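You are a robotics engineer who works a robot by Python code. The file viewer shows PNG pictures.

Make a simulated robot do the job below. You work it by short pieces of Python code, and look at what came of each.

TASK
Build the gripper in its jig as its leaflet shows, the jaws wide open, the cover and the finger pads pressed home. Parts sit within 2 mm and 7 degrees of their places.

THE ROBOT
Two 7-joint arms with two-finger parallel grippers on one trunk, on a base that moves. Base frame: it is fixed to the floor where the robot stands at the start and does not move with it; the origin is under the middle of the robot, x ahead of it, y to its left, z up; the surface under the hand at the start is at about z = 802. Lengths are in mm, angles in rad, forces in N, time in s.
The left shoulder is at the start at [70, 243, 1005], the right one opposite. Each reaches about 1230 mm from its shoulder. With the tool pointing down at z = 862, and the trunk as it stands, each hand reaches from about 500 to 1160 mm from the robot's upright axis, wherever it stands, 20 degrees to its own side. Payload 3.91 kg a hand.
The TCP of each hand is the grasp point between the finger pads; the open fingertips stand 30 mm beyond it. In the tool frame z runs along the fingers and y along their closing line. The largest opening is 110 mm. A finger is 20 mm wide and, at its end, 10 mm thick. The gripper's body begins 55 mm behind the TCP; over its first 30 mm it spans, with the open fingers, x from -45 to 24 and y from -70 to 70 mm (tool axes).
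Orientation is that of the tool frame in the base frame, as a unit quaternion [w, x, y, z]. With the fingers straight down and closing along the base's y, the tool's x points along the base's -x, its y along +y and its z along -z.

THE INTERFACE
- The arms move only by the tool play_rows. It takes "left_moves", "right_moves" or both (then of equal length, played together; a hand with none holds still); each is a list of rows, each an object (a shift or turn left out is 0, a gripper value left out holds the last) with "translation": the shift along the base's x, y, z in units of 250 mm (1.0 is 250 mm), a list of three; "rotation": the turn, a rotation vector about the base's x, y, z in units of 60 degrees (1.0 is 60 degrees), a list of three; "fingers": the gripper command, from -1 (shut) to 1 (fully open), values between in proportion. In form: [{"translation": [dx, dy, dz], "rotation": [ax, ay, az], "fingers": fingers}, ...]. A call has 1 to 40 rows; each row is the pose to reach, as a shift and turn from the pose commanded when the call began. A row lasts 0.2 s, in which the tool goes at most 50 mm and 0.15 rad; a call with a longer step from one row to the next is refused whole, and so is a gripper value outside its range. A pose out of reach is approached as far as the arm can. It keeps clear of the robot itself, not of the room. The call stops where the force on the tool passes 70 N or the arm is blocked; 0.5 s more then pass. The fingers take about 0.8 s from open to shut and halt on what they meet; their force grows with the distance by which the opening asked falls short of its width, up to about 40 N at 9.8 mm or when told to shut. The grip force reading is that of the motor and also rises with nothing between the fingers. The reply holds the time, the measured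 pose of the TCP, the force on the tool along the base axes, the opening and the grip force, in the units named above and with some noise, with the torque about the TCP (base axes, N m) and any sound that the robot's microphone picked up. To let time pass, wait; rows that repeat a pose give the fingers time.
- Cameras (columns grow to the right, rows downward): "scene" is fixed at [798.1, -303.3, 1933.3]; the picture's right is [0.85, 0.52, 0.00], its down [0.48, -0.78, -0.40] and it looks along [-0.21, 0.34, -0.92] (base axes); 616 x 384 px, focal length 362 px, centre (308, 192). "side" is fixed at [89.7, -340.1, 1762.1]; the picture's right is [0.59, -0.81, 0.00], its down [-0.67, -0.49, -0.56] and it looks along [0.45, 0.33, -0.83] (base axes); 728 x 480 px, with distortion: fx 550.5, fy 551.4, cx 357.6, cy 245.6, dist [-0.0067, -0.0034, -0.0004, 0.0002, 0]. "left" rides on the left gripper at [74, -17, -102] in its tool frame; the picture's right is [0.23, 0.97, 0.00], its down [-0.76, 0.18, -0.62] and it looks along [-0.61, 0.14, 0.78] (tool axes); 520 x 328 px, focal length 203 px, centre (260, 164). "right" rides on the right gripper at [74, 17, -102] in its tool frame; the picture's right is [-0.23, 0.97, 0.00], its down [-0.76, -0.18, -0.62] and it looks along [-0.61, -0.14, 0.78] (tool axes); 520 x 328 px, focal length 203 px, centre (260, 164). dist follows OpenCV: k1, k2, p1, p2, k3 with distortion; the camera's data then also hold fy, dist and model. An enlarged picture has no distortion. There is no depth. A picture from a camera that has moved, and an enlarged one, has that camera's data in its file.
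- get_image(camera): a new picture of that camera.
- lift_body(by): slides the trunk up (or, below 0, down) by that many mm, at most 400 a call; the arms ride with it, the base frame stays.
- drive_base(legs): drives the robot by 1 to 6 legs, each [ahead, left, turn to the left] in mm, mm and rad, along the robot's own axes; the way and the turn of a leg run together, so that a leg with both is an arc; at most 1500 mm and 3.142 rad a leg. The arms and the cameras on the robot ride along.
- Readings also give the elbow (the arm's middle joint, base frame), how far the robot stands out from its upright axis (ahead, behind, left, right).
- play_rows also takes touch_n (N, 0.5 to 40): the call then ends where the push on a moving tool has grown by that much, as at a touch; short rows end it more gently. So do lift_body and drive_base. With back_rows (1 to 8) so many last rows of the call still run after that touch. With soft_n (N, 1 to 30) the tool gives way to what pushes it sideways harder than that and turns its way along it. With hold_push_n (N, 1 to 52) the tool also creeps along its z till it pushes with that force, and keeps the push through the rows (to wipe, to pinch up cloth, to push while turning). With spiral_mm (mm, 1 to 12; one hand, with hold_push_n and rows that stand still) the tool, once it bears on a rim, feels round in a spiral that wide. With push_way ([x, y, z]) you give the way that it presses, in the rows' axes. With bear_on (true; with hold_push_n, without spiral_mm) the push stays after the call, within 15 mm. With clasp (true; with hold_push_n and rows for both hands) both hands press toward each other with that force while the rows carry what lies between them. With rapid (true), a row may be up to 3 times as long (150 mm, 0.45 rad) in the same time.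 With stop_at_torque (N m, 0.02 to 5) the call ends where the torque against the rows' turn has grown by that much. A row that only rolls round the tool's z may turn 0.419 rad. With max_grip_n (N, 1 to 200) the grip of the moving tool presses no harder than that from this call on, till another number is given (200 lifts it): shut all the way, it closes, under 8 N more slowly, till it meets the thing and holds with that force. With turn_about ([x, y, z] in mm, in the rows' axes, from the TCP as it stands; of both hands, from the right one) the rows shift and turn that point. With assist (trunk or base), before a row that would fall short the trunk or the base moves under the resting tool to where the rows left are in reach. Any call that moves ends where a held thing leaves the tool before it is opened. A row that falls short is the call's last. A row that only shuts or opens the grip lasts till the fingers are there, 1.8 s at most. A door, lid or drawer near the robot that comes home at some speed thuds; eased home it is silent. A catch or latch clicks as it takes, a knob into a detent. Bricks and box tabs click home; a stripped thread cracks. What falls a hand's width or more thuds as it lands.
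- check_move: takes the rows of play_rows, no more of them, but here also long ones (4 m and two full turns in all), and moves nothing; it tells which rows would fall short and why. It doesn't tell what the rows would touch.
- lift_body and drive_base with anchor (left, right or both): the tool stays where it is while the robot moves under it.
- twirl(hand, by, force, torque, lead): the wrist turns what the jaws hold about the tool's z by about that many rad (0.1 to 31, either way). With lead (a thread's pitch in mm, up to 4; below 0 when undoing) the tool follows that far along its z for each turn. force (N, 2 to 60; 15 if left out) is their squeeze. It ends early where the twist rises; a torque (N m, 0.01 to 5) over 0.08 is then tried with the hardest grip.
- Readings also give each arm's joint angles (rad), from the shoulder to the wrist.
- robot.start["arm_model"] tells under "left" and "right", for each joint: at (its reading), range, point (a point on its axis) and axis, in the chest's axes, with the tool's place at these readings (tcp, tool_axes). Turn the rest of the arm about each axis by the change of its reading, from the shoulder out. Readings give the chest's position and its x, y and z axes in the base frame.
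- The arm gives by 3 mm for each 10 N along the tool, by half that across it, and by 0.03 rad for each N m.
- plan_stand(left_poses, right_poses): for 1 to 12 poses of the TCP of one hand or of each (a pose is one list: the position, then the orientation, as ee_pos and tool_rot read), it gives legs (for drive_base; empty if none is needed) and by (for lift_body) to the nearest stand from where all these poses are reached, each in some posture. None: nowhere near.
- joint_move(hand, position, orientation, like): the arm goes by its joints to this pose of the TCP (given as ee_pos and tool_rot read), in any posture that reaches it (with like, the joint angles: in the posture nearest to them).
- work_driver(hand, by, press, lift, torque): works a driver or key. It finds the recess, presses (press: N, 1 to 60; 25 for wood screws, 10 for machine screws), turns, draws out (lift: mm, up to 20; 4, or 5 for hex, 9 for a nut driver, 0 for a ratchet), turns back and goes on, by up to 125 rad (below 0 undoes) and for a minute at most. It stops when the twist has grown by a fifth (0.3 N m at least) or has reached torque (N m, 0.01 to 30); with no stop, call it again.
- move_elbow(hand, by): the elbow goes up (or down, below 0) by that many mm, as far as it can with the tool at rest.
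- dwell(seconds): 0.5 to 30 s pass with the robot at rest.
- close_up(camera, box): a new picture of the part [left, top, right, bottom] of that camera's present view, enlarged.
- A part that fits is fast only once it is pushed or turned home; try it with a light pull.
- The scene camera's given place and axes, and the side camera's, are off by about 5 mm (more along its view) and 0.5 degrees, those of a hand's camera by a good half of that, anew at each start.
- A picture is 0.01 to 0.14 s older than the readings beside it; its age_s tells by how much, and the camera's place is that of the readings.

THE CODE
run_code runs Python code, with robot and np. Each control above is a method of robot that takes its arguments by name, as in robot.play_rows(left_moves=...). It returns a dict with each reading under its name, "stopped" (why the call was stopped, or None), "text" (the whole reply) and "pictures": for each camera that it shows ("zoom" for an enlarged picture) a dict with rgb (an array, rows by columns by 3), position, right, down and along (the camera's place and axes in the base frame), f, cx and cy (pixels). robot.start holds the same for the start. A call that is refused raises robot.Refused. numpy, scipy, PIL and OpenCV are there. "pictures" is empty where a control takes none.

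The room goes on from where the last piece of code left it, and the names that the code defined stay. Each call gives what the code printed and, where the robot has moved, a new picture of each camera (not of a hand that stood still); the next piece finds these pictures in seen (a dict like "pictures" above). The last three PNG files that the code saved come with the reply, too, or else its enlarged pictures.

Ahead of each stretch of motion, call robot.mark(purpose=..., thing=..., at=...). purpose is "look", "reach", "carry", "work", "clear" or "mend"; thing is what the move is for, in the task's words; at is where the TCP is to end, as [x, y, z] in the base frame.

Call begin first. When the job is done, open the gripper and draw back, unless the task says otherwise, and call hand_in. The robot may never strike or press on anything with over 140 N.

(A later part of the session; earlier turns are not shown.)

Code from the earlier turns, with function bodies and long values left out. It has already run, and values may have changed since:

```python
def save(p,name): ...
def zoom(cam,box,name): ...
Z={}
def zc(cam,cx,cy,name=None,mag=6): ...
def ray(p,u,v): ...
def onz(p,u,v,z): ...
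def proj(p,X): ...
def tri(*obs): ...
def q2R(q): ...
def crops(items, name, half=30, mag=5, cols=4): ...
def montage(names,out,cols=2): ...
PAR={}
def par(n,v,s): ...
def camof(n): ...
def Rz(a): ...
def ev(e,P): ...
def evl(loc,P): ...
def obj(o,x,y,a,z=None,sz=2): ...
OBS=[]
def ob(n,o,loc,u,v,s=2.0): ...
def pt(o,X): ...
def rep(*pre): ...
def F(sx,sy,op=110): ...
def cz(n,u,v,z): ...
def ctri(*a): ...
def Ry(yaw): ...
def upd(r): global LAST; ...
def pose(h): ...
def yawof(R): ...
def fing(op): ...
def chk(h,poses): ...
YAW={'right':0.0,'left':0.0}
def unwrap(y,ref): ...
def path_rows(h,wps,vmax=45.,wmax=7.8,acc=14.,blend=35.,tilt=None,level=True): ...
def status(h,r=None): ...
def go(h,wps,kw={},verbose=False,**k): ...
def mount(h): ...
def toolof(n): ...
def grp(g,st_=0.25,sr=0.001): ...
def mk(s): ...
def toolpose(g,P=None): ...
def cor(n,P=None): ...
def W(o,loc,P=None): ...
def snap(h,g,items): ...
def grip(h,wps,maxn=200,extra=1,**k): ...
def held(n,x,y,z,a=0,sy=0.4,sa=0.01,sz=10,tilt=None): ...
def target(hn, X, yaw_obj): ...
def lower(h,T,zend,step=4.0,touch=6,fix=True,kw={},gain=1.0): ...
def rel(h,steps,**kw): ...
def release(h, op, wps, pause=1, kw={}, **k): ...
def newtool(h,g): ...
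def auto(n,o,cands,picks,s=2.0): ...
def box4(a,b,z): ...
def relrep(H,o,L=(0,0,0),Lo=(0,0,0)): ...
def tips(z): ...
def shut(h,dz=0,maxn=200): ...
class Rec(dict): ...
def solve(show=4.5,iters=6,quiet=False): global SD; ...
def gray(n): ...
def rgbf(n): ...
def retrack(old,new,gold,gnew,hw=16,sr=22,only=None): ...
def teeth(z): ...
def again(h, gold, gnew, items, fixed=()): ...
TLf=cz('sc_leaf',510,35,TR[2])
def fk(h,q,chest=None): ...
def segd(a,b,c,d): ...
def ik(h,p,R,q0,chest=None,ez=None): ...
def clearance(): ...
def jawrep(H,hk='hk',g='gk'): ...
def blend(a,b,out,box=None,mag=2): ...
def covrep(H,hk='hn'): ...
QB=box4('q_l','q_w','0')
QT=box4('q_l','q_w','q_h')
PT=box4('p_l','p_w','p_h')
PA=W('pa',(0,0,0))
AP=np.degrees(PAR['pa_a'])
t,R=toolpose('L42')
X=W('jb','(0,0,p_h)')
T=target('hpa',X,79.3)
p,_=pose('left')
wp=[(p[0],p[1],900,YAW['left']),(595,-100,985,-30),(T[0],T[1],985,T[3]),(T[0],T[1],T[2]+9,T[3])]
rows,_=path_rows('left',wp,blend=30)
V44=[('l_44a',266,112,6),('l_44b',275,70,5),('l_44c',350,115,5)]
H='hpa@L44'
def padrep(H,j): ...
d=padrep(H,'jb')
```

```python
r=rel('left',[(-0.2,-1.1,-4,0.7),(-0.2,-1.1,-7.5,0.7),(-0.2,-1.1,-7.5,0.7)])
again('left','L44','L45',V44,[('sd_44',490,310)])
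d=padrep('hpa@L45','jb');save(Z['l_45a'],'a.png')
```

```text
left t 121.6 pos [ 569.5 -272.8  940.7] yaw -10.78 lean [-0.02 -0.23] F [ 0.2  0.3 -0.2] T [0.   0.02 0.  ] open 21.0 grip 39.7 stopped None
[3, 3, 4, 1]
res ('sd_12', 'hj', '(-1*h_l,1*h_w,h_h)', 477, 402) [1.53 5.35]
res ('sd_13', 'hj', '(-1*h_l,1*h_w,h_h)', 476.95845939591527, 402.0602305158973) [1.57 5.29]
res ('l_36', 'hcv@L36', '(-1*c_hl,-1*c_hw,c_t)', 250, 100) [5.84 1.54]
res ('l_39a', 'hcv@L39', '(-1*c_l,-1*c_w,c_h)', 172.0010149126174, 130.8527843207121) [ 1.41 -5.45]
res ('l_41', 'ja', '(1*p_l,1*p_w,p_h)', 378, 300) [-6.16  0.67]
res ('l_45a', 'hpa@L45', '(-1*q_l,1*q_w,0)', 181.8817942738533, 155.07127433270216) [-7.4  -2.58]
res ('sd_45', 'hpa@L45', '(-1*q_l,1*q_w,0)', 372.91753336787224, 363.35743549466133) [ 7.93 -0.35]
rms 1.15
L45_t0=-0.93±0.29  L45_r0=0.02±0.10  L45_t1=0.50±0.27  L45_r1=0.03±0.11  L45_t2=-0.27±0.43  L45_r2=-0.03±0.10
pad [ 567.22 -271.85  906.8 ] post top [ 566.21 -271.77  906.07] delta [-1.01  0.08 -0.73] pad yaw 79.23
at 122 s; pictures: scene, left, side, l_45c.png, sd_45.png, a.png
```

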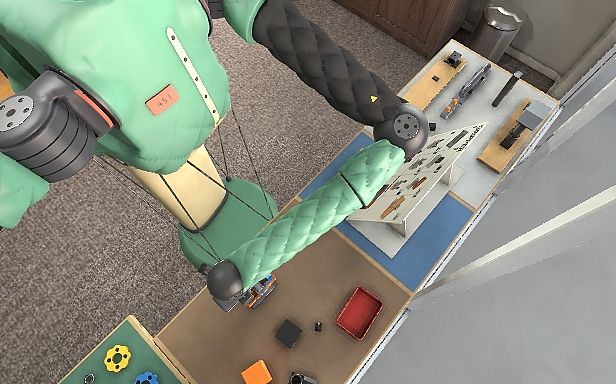

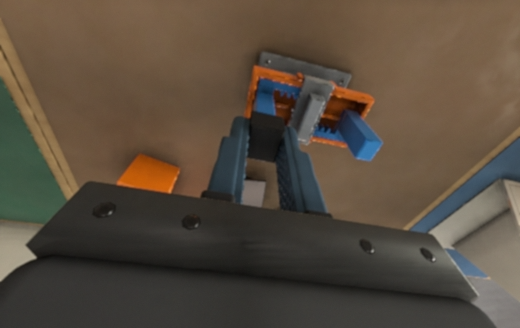

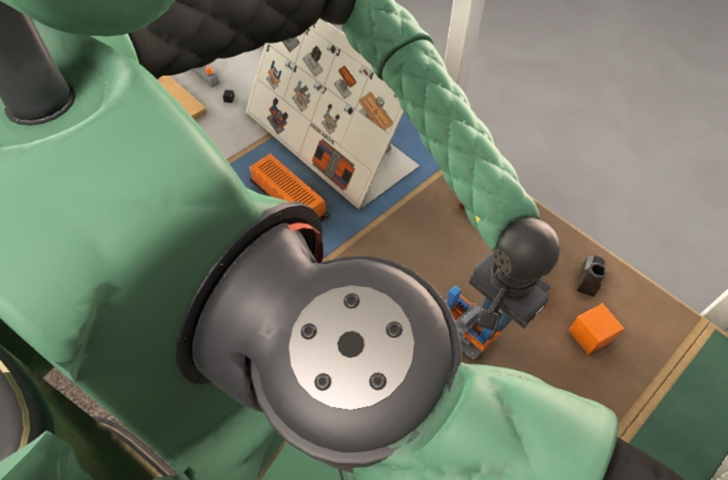

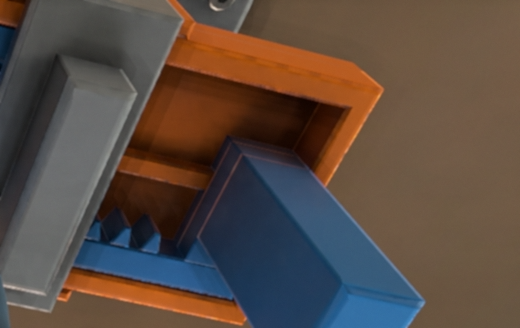

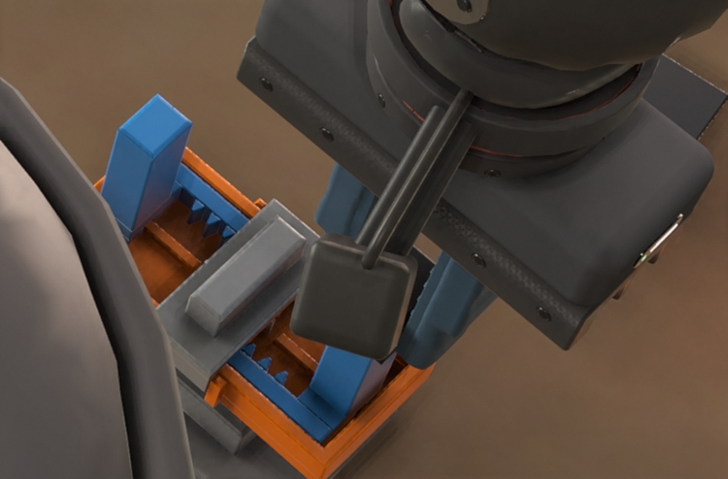

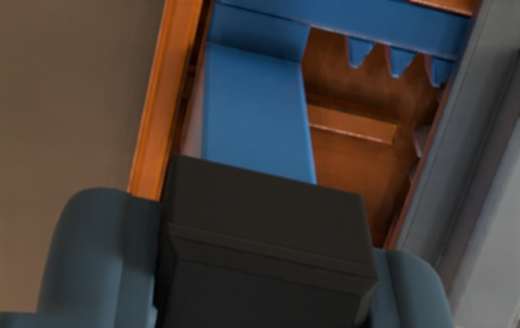

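```python
OBS[:]=[o for o in OBS if not (o[0] in('l_45a','sd_45') and o[1]=='hpa@L45')]
solve(show=7);d=padrep('hpa@L45','jb')
dx,dy=float(d[0]),float(d[1])
r=rel('left',[(dx,dy,0),(dx,dy,0),(dx,dy,-1),(dx,dy,-2.2),(dx,dy,-3.5),(dx,dy,-5),(dx,dy,-7),(dx,dy,-9),(dx,dy,-9),(dx,dy,-9)],touch_n=4)
print(r.get('left_mean force'))
V45=[(n.replace('44','45'),a,b,c) for n,a,b,c in V44]
again('left','L45','L46',V45,[('sd_45',490,310)])
d=padrep('hpa@L46','jb');save(Z['l_46a'],'a.png')
```

```text
rms 1.12
pad [ 567.18 -272.1   907.09] post top [ 566.23 -271.79  906.05] delta [-0.94  0.31 -1.04] pad yaw 79.32
left t 123.8 pos [ 568.  -273.   930.2] yaw -10.78 lean [-0.02 -0.23] F [-0.1 -0.3  0.6] T [-0.02  0.01  0.02] open 21.0 grip 40.5 stopped None
[0.01, -0.34, -0.47]
[2, 3, 3, 0]
res ('sd_12', 'hj', '(-1*h_l,1*h_w,h_h)', 477, 402) [1.54 5.33]
res ('l_36', 'hcv@L36', '(-1*c_hl,-1*c_hw,c_t)', 250, 100) [5.86 1.54]
res ('l_39a', 'hcv@L39', '(-1*c_l,-1*c_w,c_h)', 172.0010149126174, 130.8527843207121) [ 1.43 -5.46]
res ('l_41', 'ja', '(1*p_l,1*p_w,p_h)', 378, 300) [-6.28  0.65]
rms 1.12
L46_t0=-0.37±0.28  L46_r0=0.07±0.11  L46_t1=0.35±0.27  L46_r1=0.03±0.11  L46_t2=0.67±0.45  L46_r2=0.01±0.10
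pad [ 566.19 -272.28  897.43] post top [ 566.22 -271.77  906.08] delta [0.03 0.51 8.65] pad yaw 79.34
at 124 s; pictures: scene, left, side, l_46c.png, sd_46.png, a.png
```

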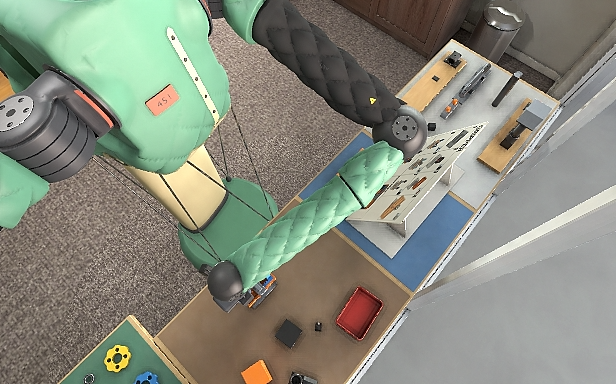

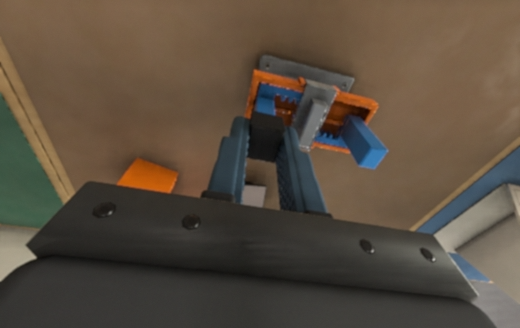

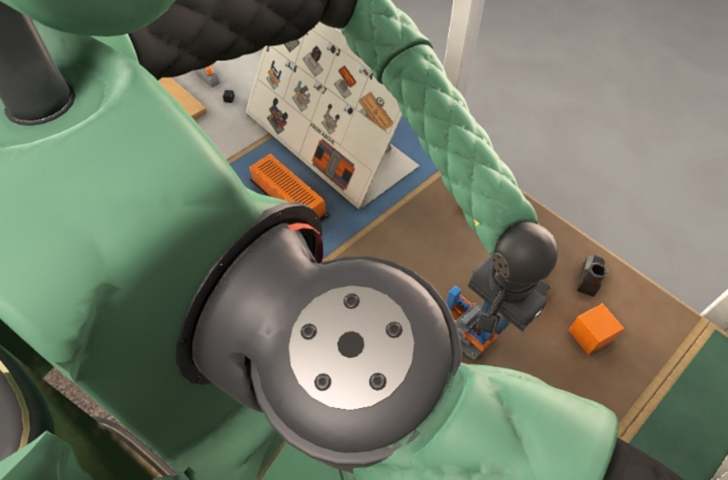

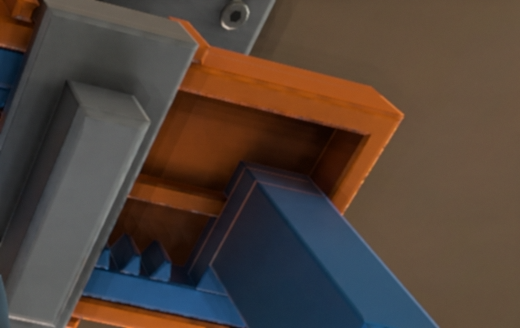

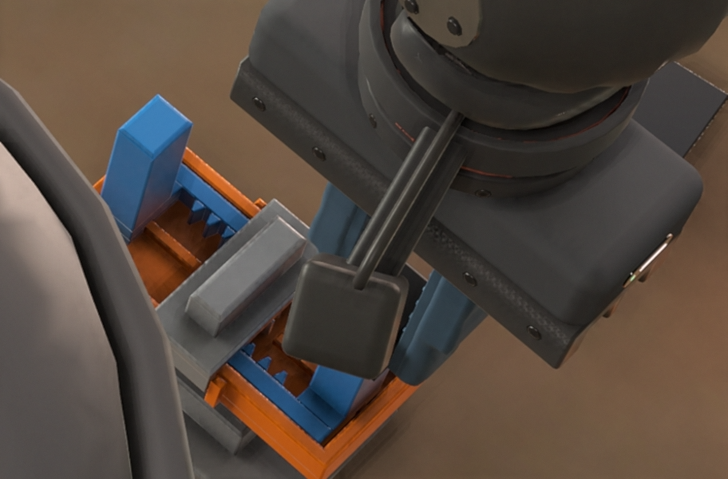

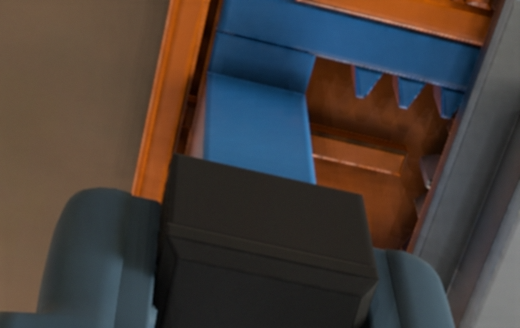

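```python
robot.mark(purpose='work',thing='first finger pad',at=[568,-273,922])
r=rel('left',[(0,0.3,0)]*8,hold_push_n=12)
print([l for l in r['text'].split('\n') if 'heard' in l or 'mean force' in l])
zc('side',490,310,'sd_47');snap('left','L47',[('l_47',300,110,3)])
blend('sd_46','sd_47','a.png',(60,60,560,479))
```

```text
left t 125.6 pos [ 566.  -272.8  922.2] yaw -10.90 lean [-0.04 -0.46] F [-1.  -1.4 12. ] T [ 0.22  0.08 -0.02] open 21.0 grip 40.2 stopped None
['left_mean force: [-0.17, -1.12, 8.94]', 'right_mean force: [-0.01, -0.13, 0.14]', 'heard: snap']
at 126 s; pictures: scene, left, side, sd_47.png, l_47.png, a.png
```

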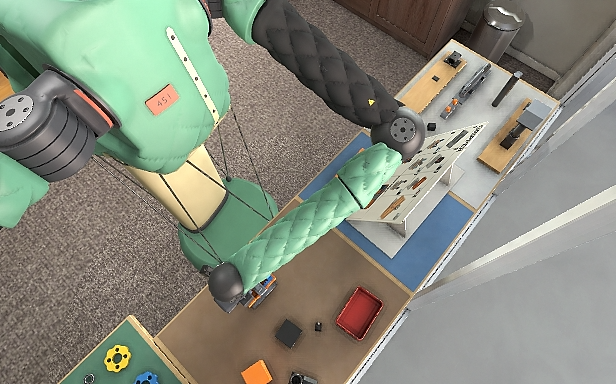

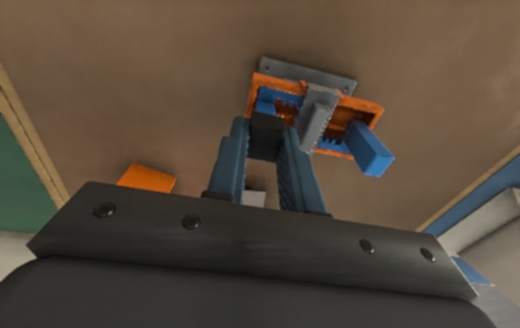

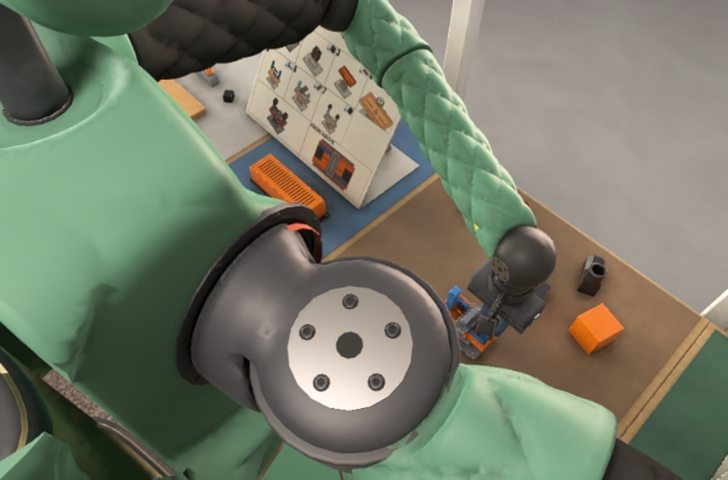

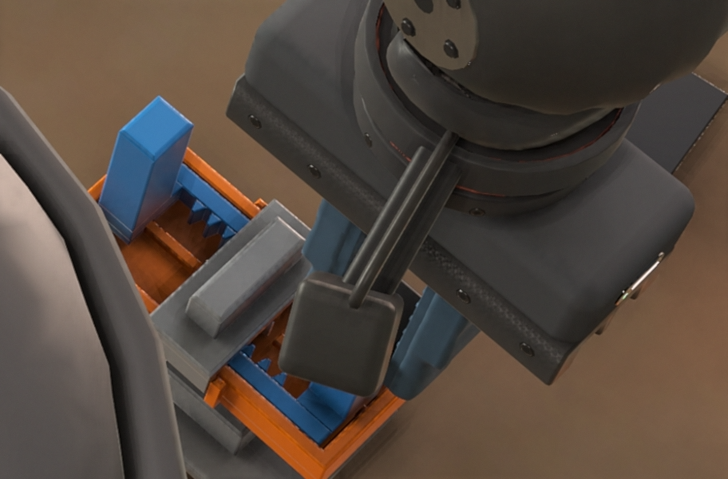

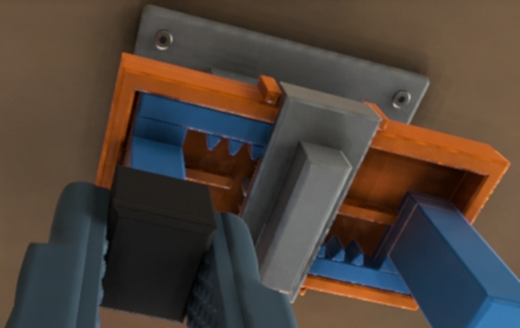

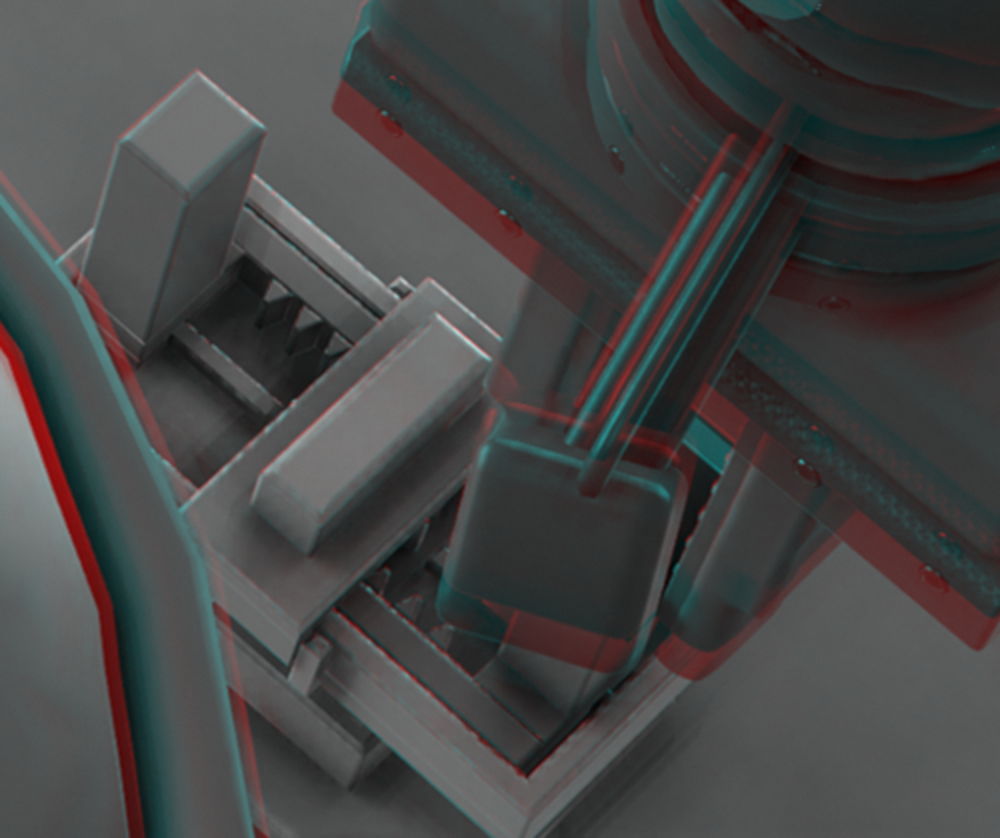

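```python
BLc,e=ctri(('sd_cover',451,124),('sc_cover',427,250));print('leaflet BL',BLc,e)
print('block',cz('sc_cover',547,108,803),cz('sc_cover',580,130,803),'board',cz('sc_cover',402,120,803))
PB=W('pb',(0,0,0));AB=np.degrees(PAR['pb_a']);print(PB,AB)
Mb=Rz(np.radians(AB-90))
for z in (893,923,960):
    E=BLc+(TLf-BLc)*(z-BLc[2])/(TLf[2]-BLc[2]);print(z,'edge in hand frame',(Mb.T@(E-PB))[:2])
robot.mark(purpose='clear',thing='first finger pad',at=[566,-273,968])
r=rel('left',[(0,0,2.5,0,0),(0,0,3.5,0,36),(0,0,4,0,36),(0,0,12,0,38),(0,0,30,0,40),(0,0,48,0,40)])
snap('left','L48',[('l_48',300,105,3.3)])
```

```text
leaflet BL [774.04 515.69 807.5 ] [0.38, 0.38]
block [795.25 654.   803.  ] [819.51 649.3  803.  ] board [721.01 598.04 803.  ]
[787.79 585.19 802.54] 117.02433888700382
893 edge in hand frame [ -4.34 -86.77]
923 edge in hand frame [  9.51 -97.68]
960 edge in hand frame [  26.6  -111.14]
left t 127.2 pos [ 567.  -273.8  966.5] yaw -10.78 lean [-0.14 -0.22] F [-0.4 -0.1  0.6] T [ 0.02 -0.01 -0.01] open 40.0 grip 0.2 stopped None
at 127 s; pictures: scene, left, side, l_48.png
```

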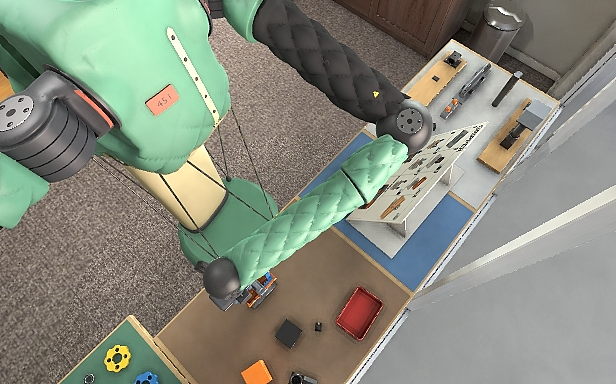

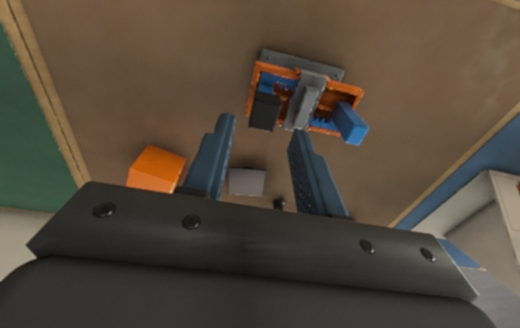

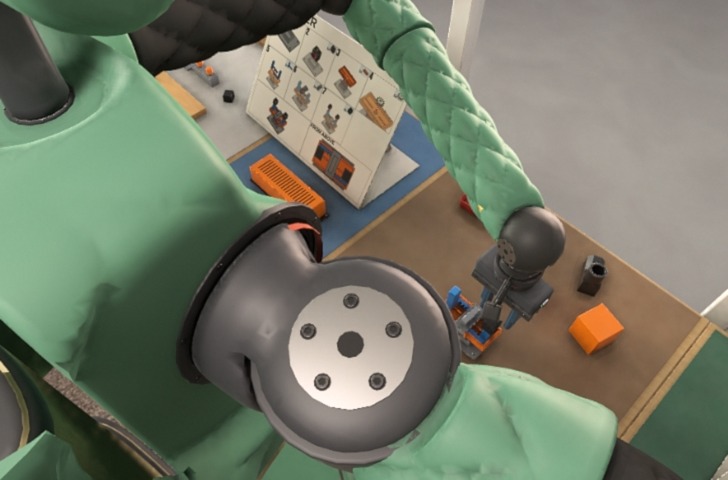

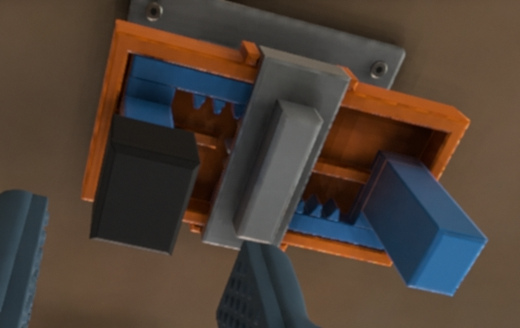

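```python
robot.mark(purpose='reach',thing='second finger pad',at=[float(PB[0]),float(PB[1]),838])
wp=[(585,-120,990,-5,42),(690,540,975,AB-90,42),(PB[0]-2,PB[1]+4,930,AB-90,42),(PB[0],PB[1],872,AB-90,42)]
rows,_=path_rows('left',wp,blend=45);print(len(rows),robot.check_move(left_moves=rows)['text'])
r=go('left',wp,blend=45);clearance()
snap('left','L49',[('l_49',264,112,5.5)]);zc('side',465,320,'sd_49');zc('scene',258,288,'sc_49')
```

```text
25 every row is in reach
left t 132.8 pos [787.  586.7 871.9] yaw 26.82 lean [-0.14  0.08] F [ 0.2  0.3 -0.3] T [ 0.01 -0.05  0.  ] open 41.6 grip 0.1 stopped None
elbow [ 405.3  746.5 1353.7] forearm to leaflet edge 170 joints [1.464, 1.25, -2.08, 1.684, -1.695, 0.96, -2.187] chest [139.6, -1.1, 1393.4]
at 133 s; pictures: scene, left, side, l_49.png, sd_49.png, sc_49.png
```

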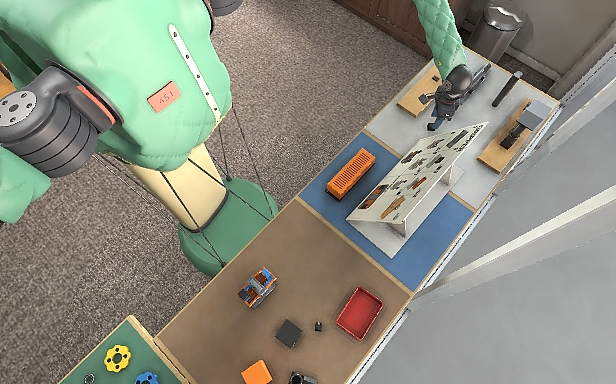

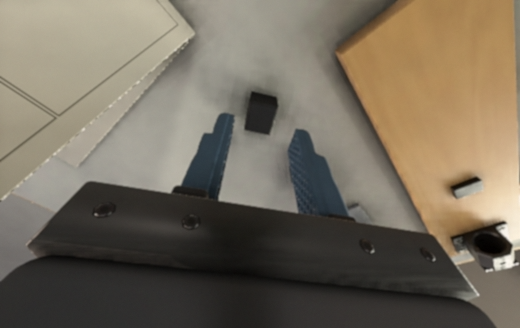

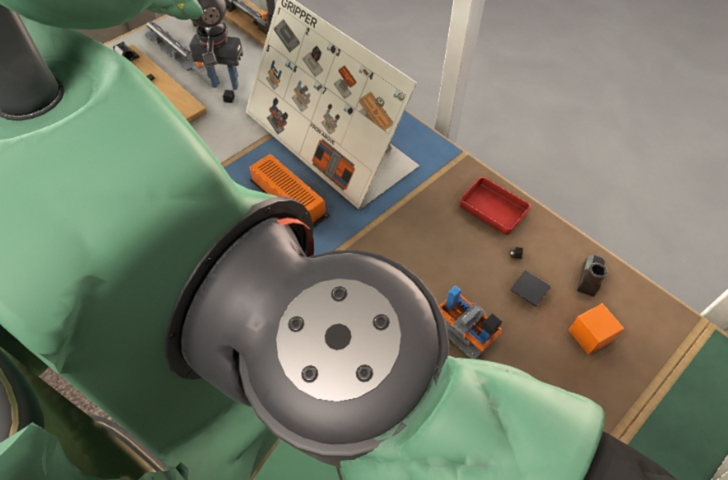

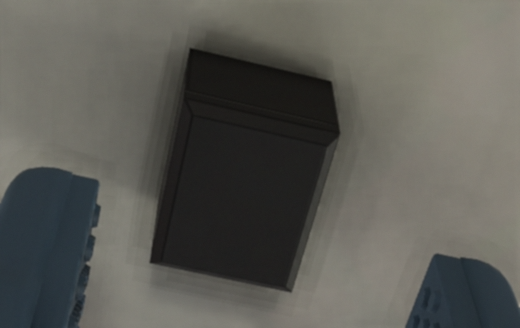

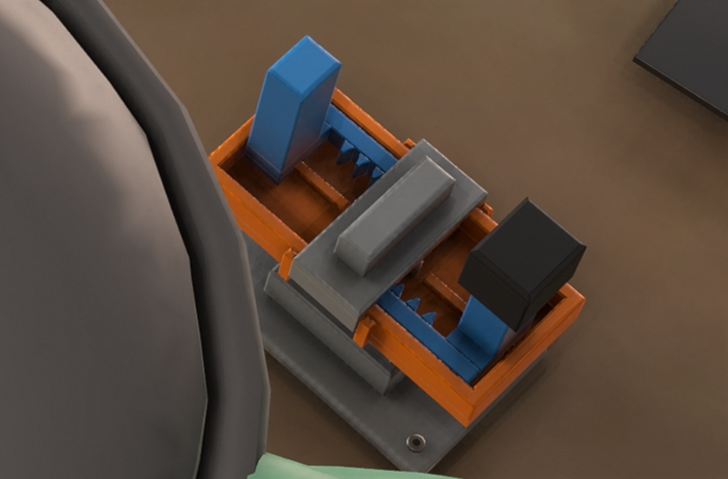

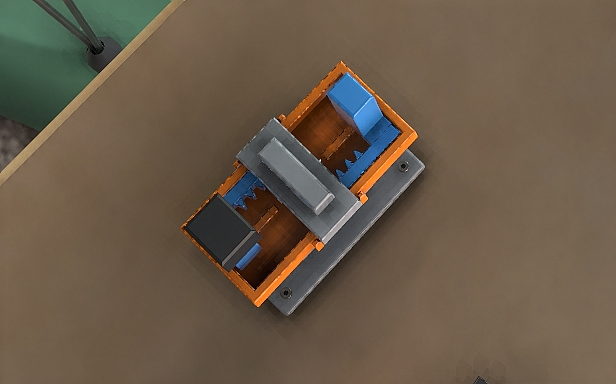

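```python
auto('l_49','pb',QB,[(190,48),(332,81)]);auto('l_49','pb',QT,[(184,98),(340,133),(291,292),(150,262)],2.5)
ob('l_49','L49',F(1,-1,41.6),98,180);ob('l_49','L49',F(1,1,41.6),437,254)
solve(show=7);rep('pb','L49')
PB=W('pb',(0,0,0));AB=np.degrees(PAR['pb_a']);t,R=toolpose('L49');p,_=pose('left');d=PB[:2]-t[:2];print(d)
r=grip('left',[(p[0]+d[0],p[1]+d[1],838,AB-90,36)],acc=8)
snap('left','L50',[('l_50',264,130,5)])
```

```text
rms 1.12
pb_x=787.18±0.45  pb_y=584.55±0.49  pb_a=116.93±0.47
L49_t0=0.63±0.42  L49_r0=0.01±0.11  L49_t1=0.39±0.46  L49_r1=-0.02±0.11  L49_t2=0.46±0.54  L49_r2=0.00±0.11
[-0.45 -2.54]
left t 134.7 pos [786.4 585.1 838.6] yaw 26.82 lean [-0. -0.] F [-0.4  0.7  0. ] T [-0.02  0.02  0.  ] open 20.8 grip 39.7 stopped None
at 135 s; pictures: scene, left, side, l_50.png
```

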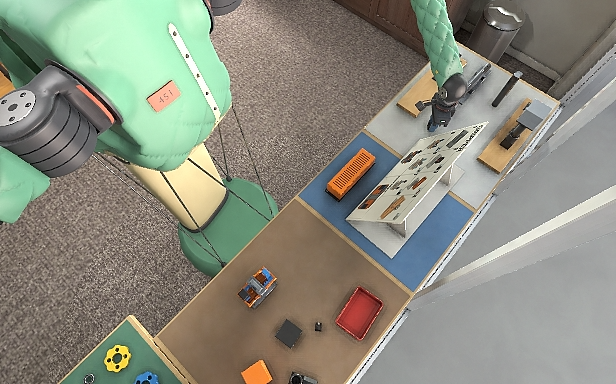

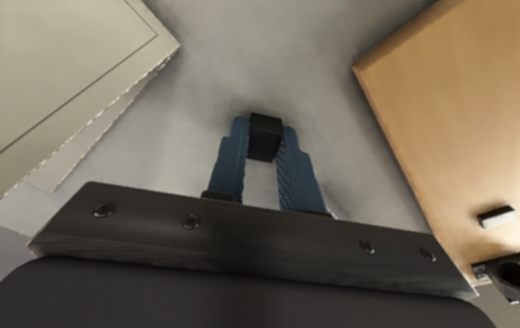

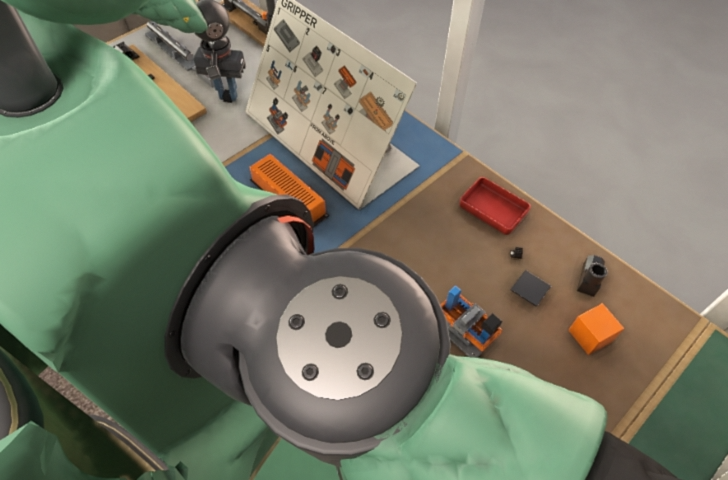

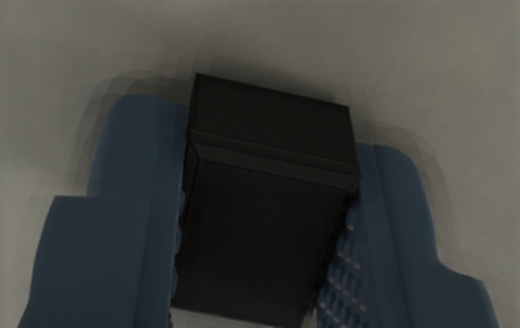

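```python
held('hpb',0,0,802.6-838.6,a=90,sz=0.8,sa=0.01,tilt=0.01)
H='hpb@L50'
auto('l_50',H,QB,[(196,72),(349,106)]);auto('l_50',H,QT,[(189,139),(361,177)],2.5)
solve(show=7);rep('hpb')
X=W('ja','(0,0,p_h)');T=target('hpb',X,79.3);print(X,T)
robot.mark(purpose='carry',thing='second finger pad',at=[float(T[0]),float(T[1]),float(T[2]-17)])
p,_=pose('left')
wp=[(p[0]-1,p[1]+2,900,YAW['left']),(690,540,975,YAW['left']-3),(T[0],T[1],990,T[3]),(T[0],T[1],T[2]+9,T[3])]
rows,_=path_rows('left',wp,blend=30);print(len(rows),robot.check_move(left_moves=rows)['text'])
r=go('left',wp,blend=30);clearance()
V51=[('l_51a',266,105,6),('l_51b',262,68,5),('l_51c',190,85,4)]
snap('left','L51',V51);zc('side',465,300,'sd_51')
montage(['l_51b','l_51c'],'m.png');save(Z['l_51a'],'a.png');save(Z['sd_51'],'b.png')
```

```text
rms 1.12
hpb_x=0.65±0.42  hpb_y=-0.04±0.20  hpb_z=-35.82±0.71  hpb_a=89.97±0.46  hpb_r0=0.04±0.27  hpb_r1=-0.02±0.49
[ 582.31 -188.77  905.53] [ 581.68 -188.61  941.35  -10.67]
24 every row is in reach
left t 140.0 pos [ 583.4 -188.7  949.4] yaw -10.21 lean [0.01 0.11] F [ 0.3  0.9 -0.4] T [ 0.   -0.01 -0.01] open 20.8 grip 40.3 stopped None
elbow [ 730.3  272.8 1279.3] forearm to leaflet edge 231 joints [1.381, 0.124, -1.925, 2.018, -1.923, 1.321, -1.342] chest [142.6, -7.0, 1392.9]
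at 140 s; pictures: scene, left, side, m.png, a.png, b.png
```

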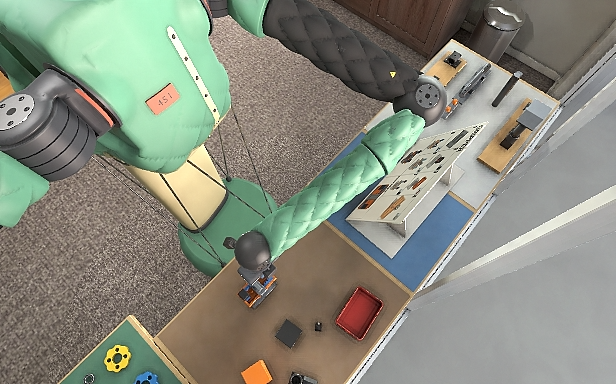

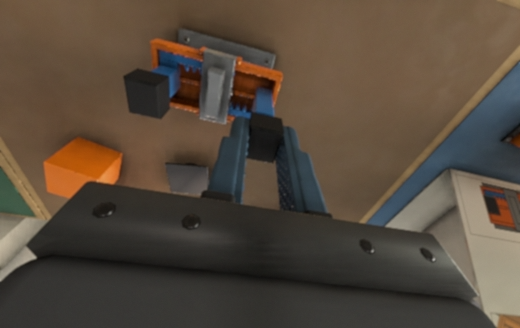

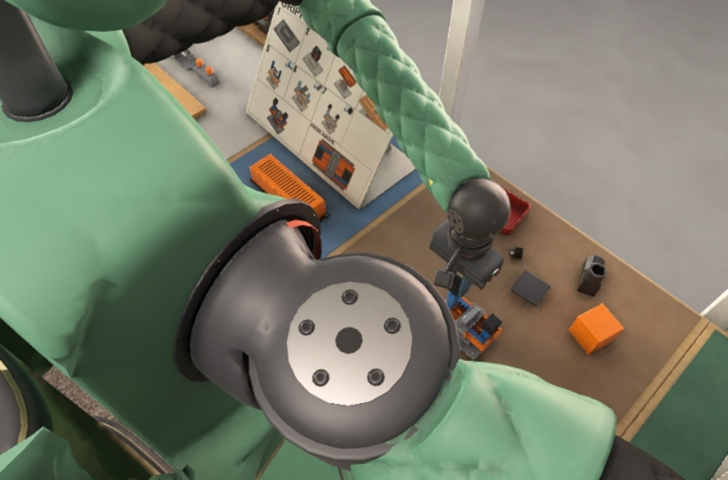

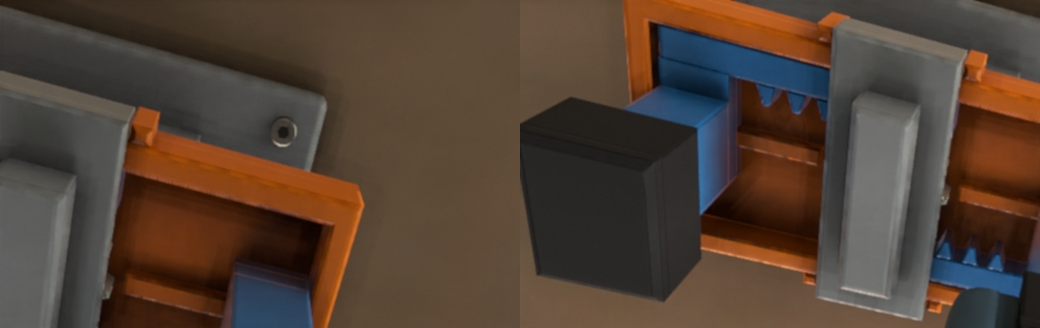

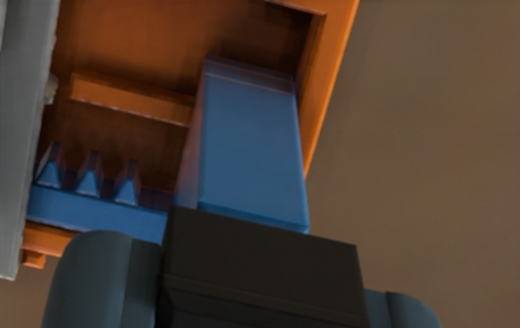

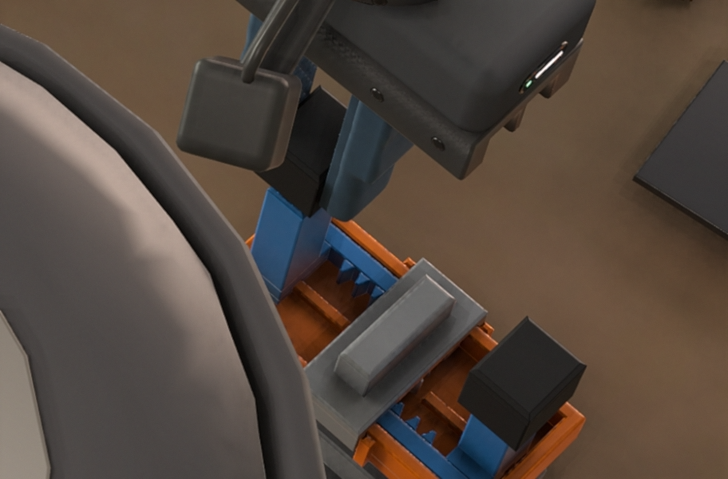

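```python
H='hpb@L51'
auto('l_51a',H,QB,[(172,205),(356,245)]);auto('l_51a','ja',box4('p_l','p_w','p_h-1'),[(199,201),(309,225)],2.5);auto('l_51a','ja',box4('p_l','p_w','0'),[(205,59),(292,78)],3)
ob('l_51b','jig','(j_sx,j_sy,j_sh)',284,132);ob('l_51b','hp','(h_l,h_w,h_b)',358,185,2.5);ob('l_51b','hp','(h_l,h_w,h_h)',365,205,2.5);ob('l_51b','hp','(h_li,h_wi,h_h)',332,225,3)
ob('l_51c','hp','(-h_li,h_wi,h_h)',130,20,3);auto('sd_51',H,QB,[(308,219)])
solve(show=6.5);rep('hpb','L51','ja')
d=padrep(H,'ja')
if np.linalg.norm(d[:2])<4 and d[2]<-5:
    dx,dy,dz=float(d[0]),float(d[1]),float(d[2])+2.3
    r=rel('left',[(dx,dy,dz/2,-0.4),(dx,dy,dz,-0.4),(dx,dy,dz,-0.4)])
    snap('left','L52',[(n.replace('51','52'),a,b,c) for n,a,b,c in V51]);zc('side',465,300,'sd_52')
    print([retrack(n,n.replace('51','52'),'L51','L52',only=lambda o:'@' not in o) for n in ('l_51b','l_51c')])
    save(Z['l_52a'],'a.png');save(Z['sd_52'],'b.png')
    solve(show=6.5);d=padrep('hpb@L52','ja')
```

```text
rms 1.12
hpb_x=0.69±0.38  hpb_y=0.04±0.18  hpb_z=-35.81±0.68  hpb_a=89.98±0.41  hpb_r0=0.07±0.26  hpb_r1=-0.05±0.48
L51_t0=-0.53±0.29  L51_r0=-0.01±0.10  L51_t1=0.10±0.26  L51_r1=0.04±0.10  L51_t2=0.06±0.49  L51_r2=0.01±0.11
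ja_x=582.35±0.29  ja_y=-188.80±0.23  ja_a=-99.46±0.85  ja_z=850.84±0.44
pad [ 583.52 -188.75  913.64] post top [ 582.35 -188.8   905.53] delta [-1.18 -0.05 -8.11] pad yaw 79.78
left t 140.6 pos [ 581.5 -189.   944.2] yaw -10.67 lean [-0. -0.] F [-0.1  0.2  0.2] T [ 0.   -0.02  0.01] open 20.8 grip 39.8 stopped None
[3, 1]
rms 1.12
pad [ 582.09 -188.63  908.36] post top [ 582.36 -188.82  905.53] delta [ 0.27 -0.19 -2.83] pad yaw 79.32
at 141 s; pictures: scene, left, side, sd_52.png, a.png, b.png
```

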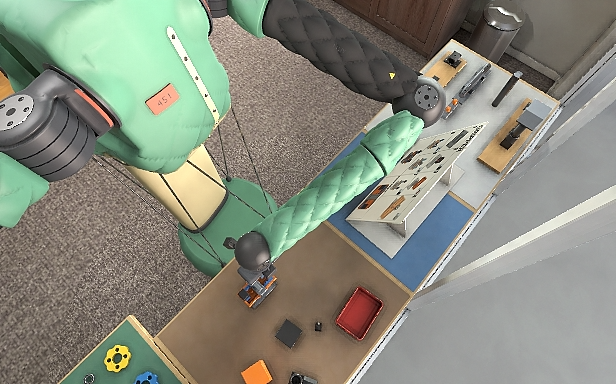

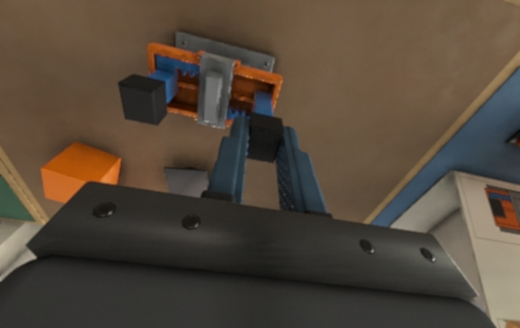

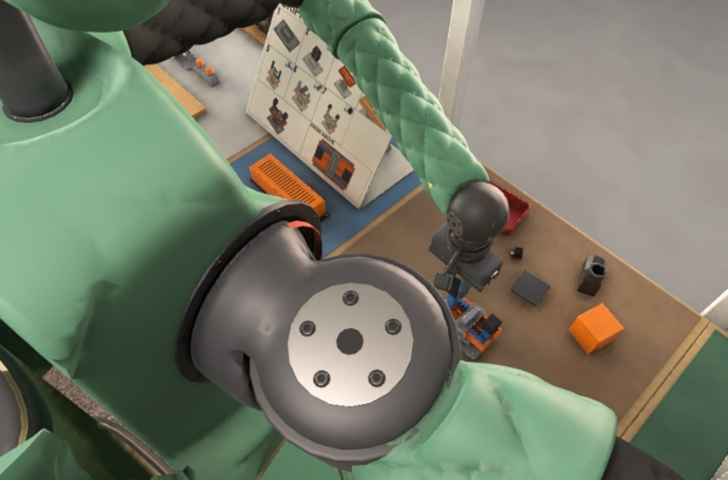

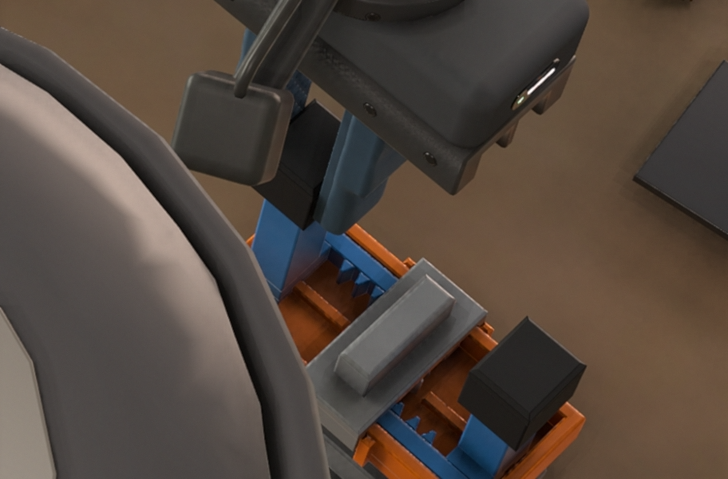

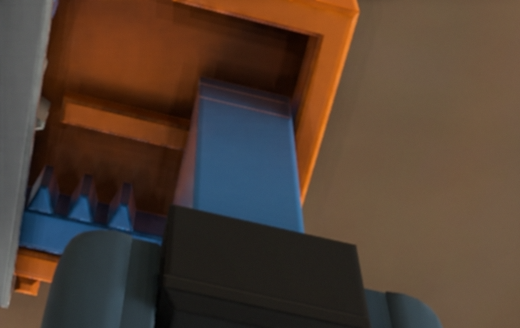

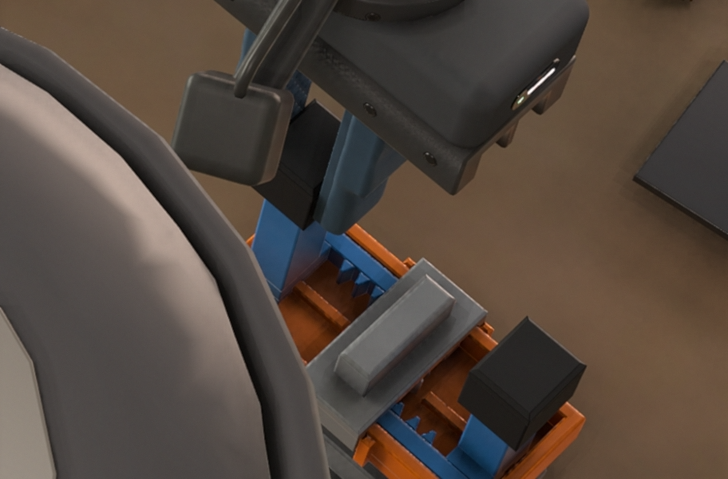

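```python
auto('l_52a','ja',box4('p_l','p_w','0'),[(200,79),(291,99)],2.5);ob('l_52a','hp','(h_li,h_wi,h_h)',321,36,3);auto('sd_52','hpb@L52',QB,[(304,231)])
solve(show=6.5);d=padrep('hpb@L52','ja')
dx,dy=float(d[0]),float(d[1])-0.2
r=rel('left',[(dx,dy,-z) for z in (0.8,2,3.2,4.5,6,8,10,11,11,11)],touch_n=4)
print(r.get('left_mean force'))
snap('left','L53',[('l_53a',266,105,6)]);zc('side',465,300,'sd_53')
```

```text
res ('l_41', 'ja', '(1*p_l,1*p_w,p_h)', 378, 300) [-6.48  0.93]
rms 1.12
pad [ 582.02 -188.55  908.29] post top [ 582.37 -188.86  905.56] delta [ 0.35 -0.31 -2.74] pad yaw 79.32
left t 142.8 pos [ 581.9 -190.1  931.2] yaw -10.67 lean [-0.11  0.01] F [ 0.4 -0.1  0.8] T [0.   0.02 0.01] open 20.8 grip 40.2 stopped None
[-0.27, -0.14, -0.34]
at 143 s; pictures: scene, left, side, l_53a.png, sd_53.png
```

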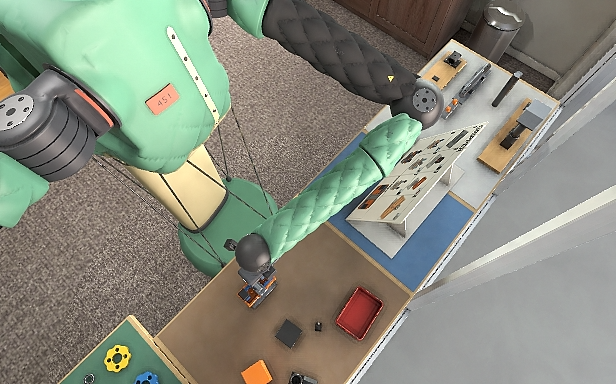

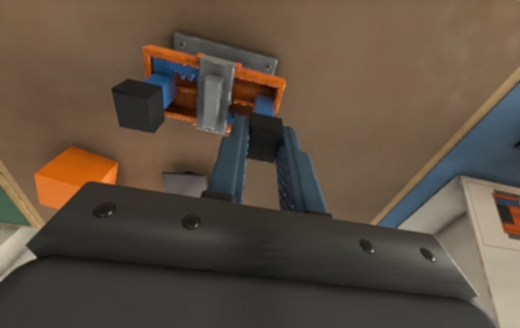

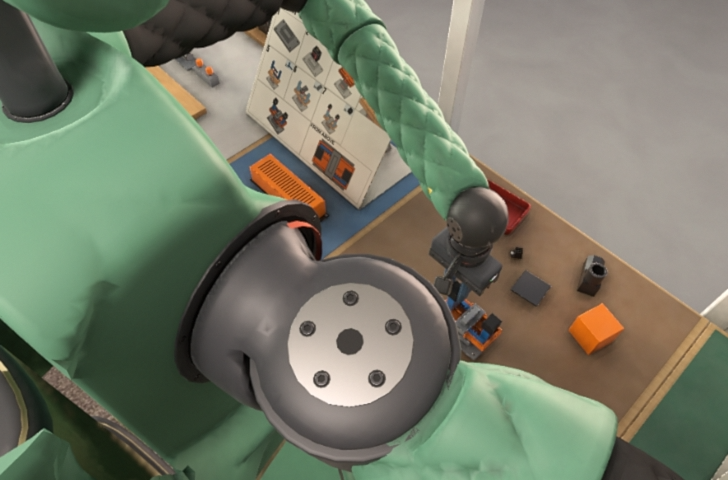

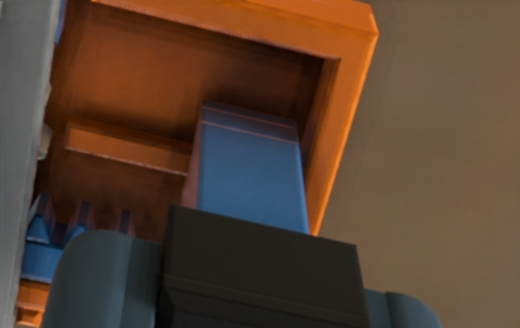

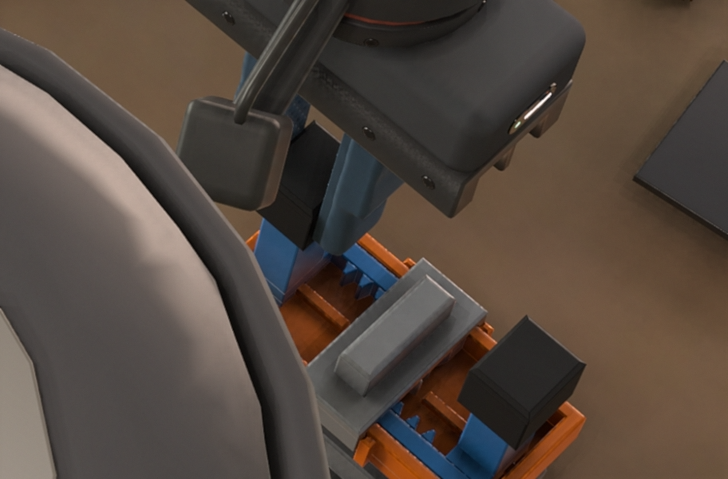

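```python
robot.mark(purpose='work',thing='second finger pad',at=[582,-190,924])
r=rel('left',[(0,0,0)]*8,hold_push_n=12)
print([l for l in r['text'].split('\n') if 'heard' in l or 'mean force' in l])
zc('side',465,300,'sd_54')
blend('sd_53','sd_54','a.png',(160,60,620,479))
```

```text
left t 144.8 pos [ 581.8 -191.1  924.7] yaw -10.67 lean [-0.09  0.24] F [ 1.   2.1 10.6] T [-0.05 -0.1  -0.03] open 20.8 grip 39.4 stopped None
['left_mean force: [-0.31, 1.85, 8.58]', 'right_mean force: [0.18, -0.08, -0.2]', 'heard: snap']
at 145 s; pictures: scene, left, side, sd_54.png, a.png
```

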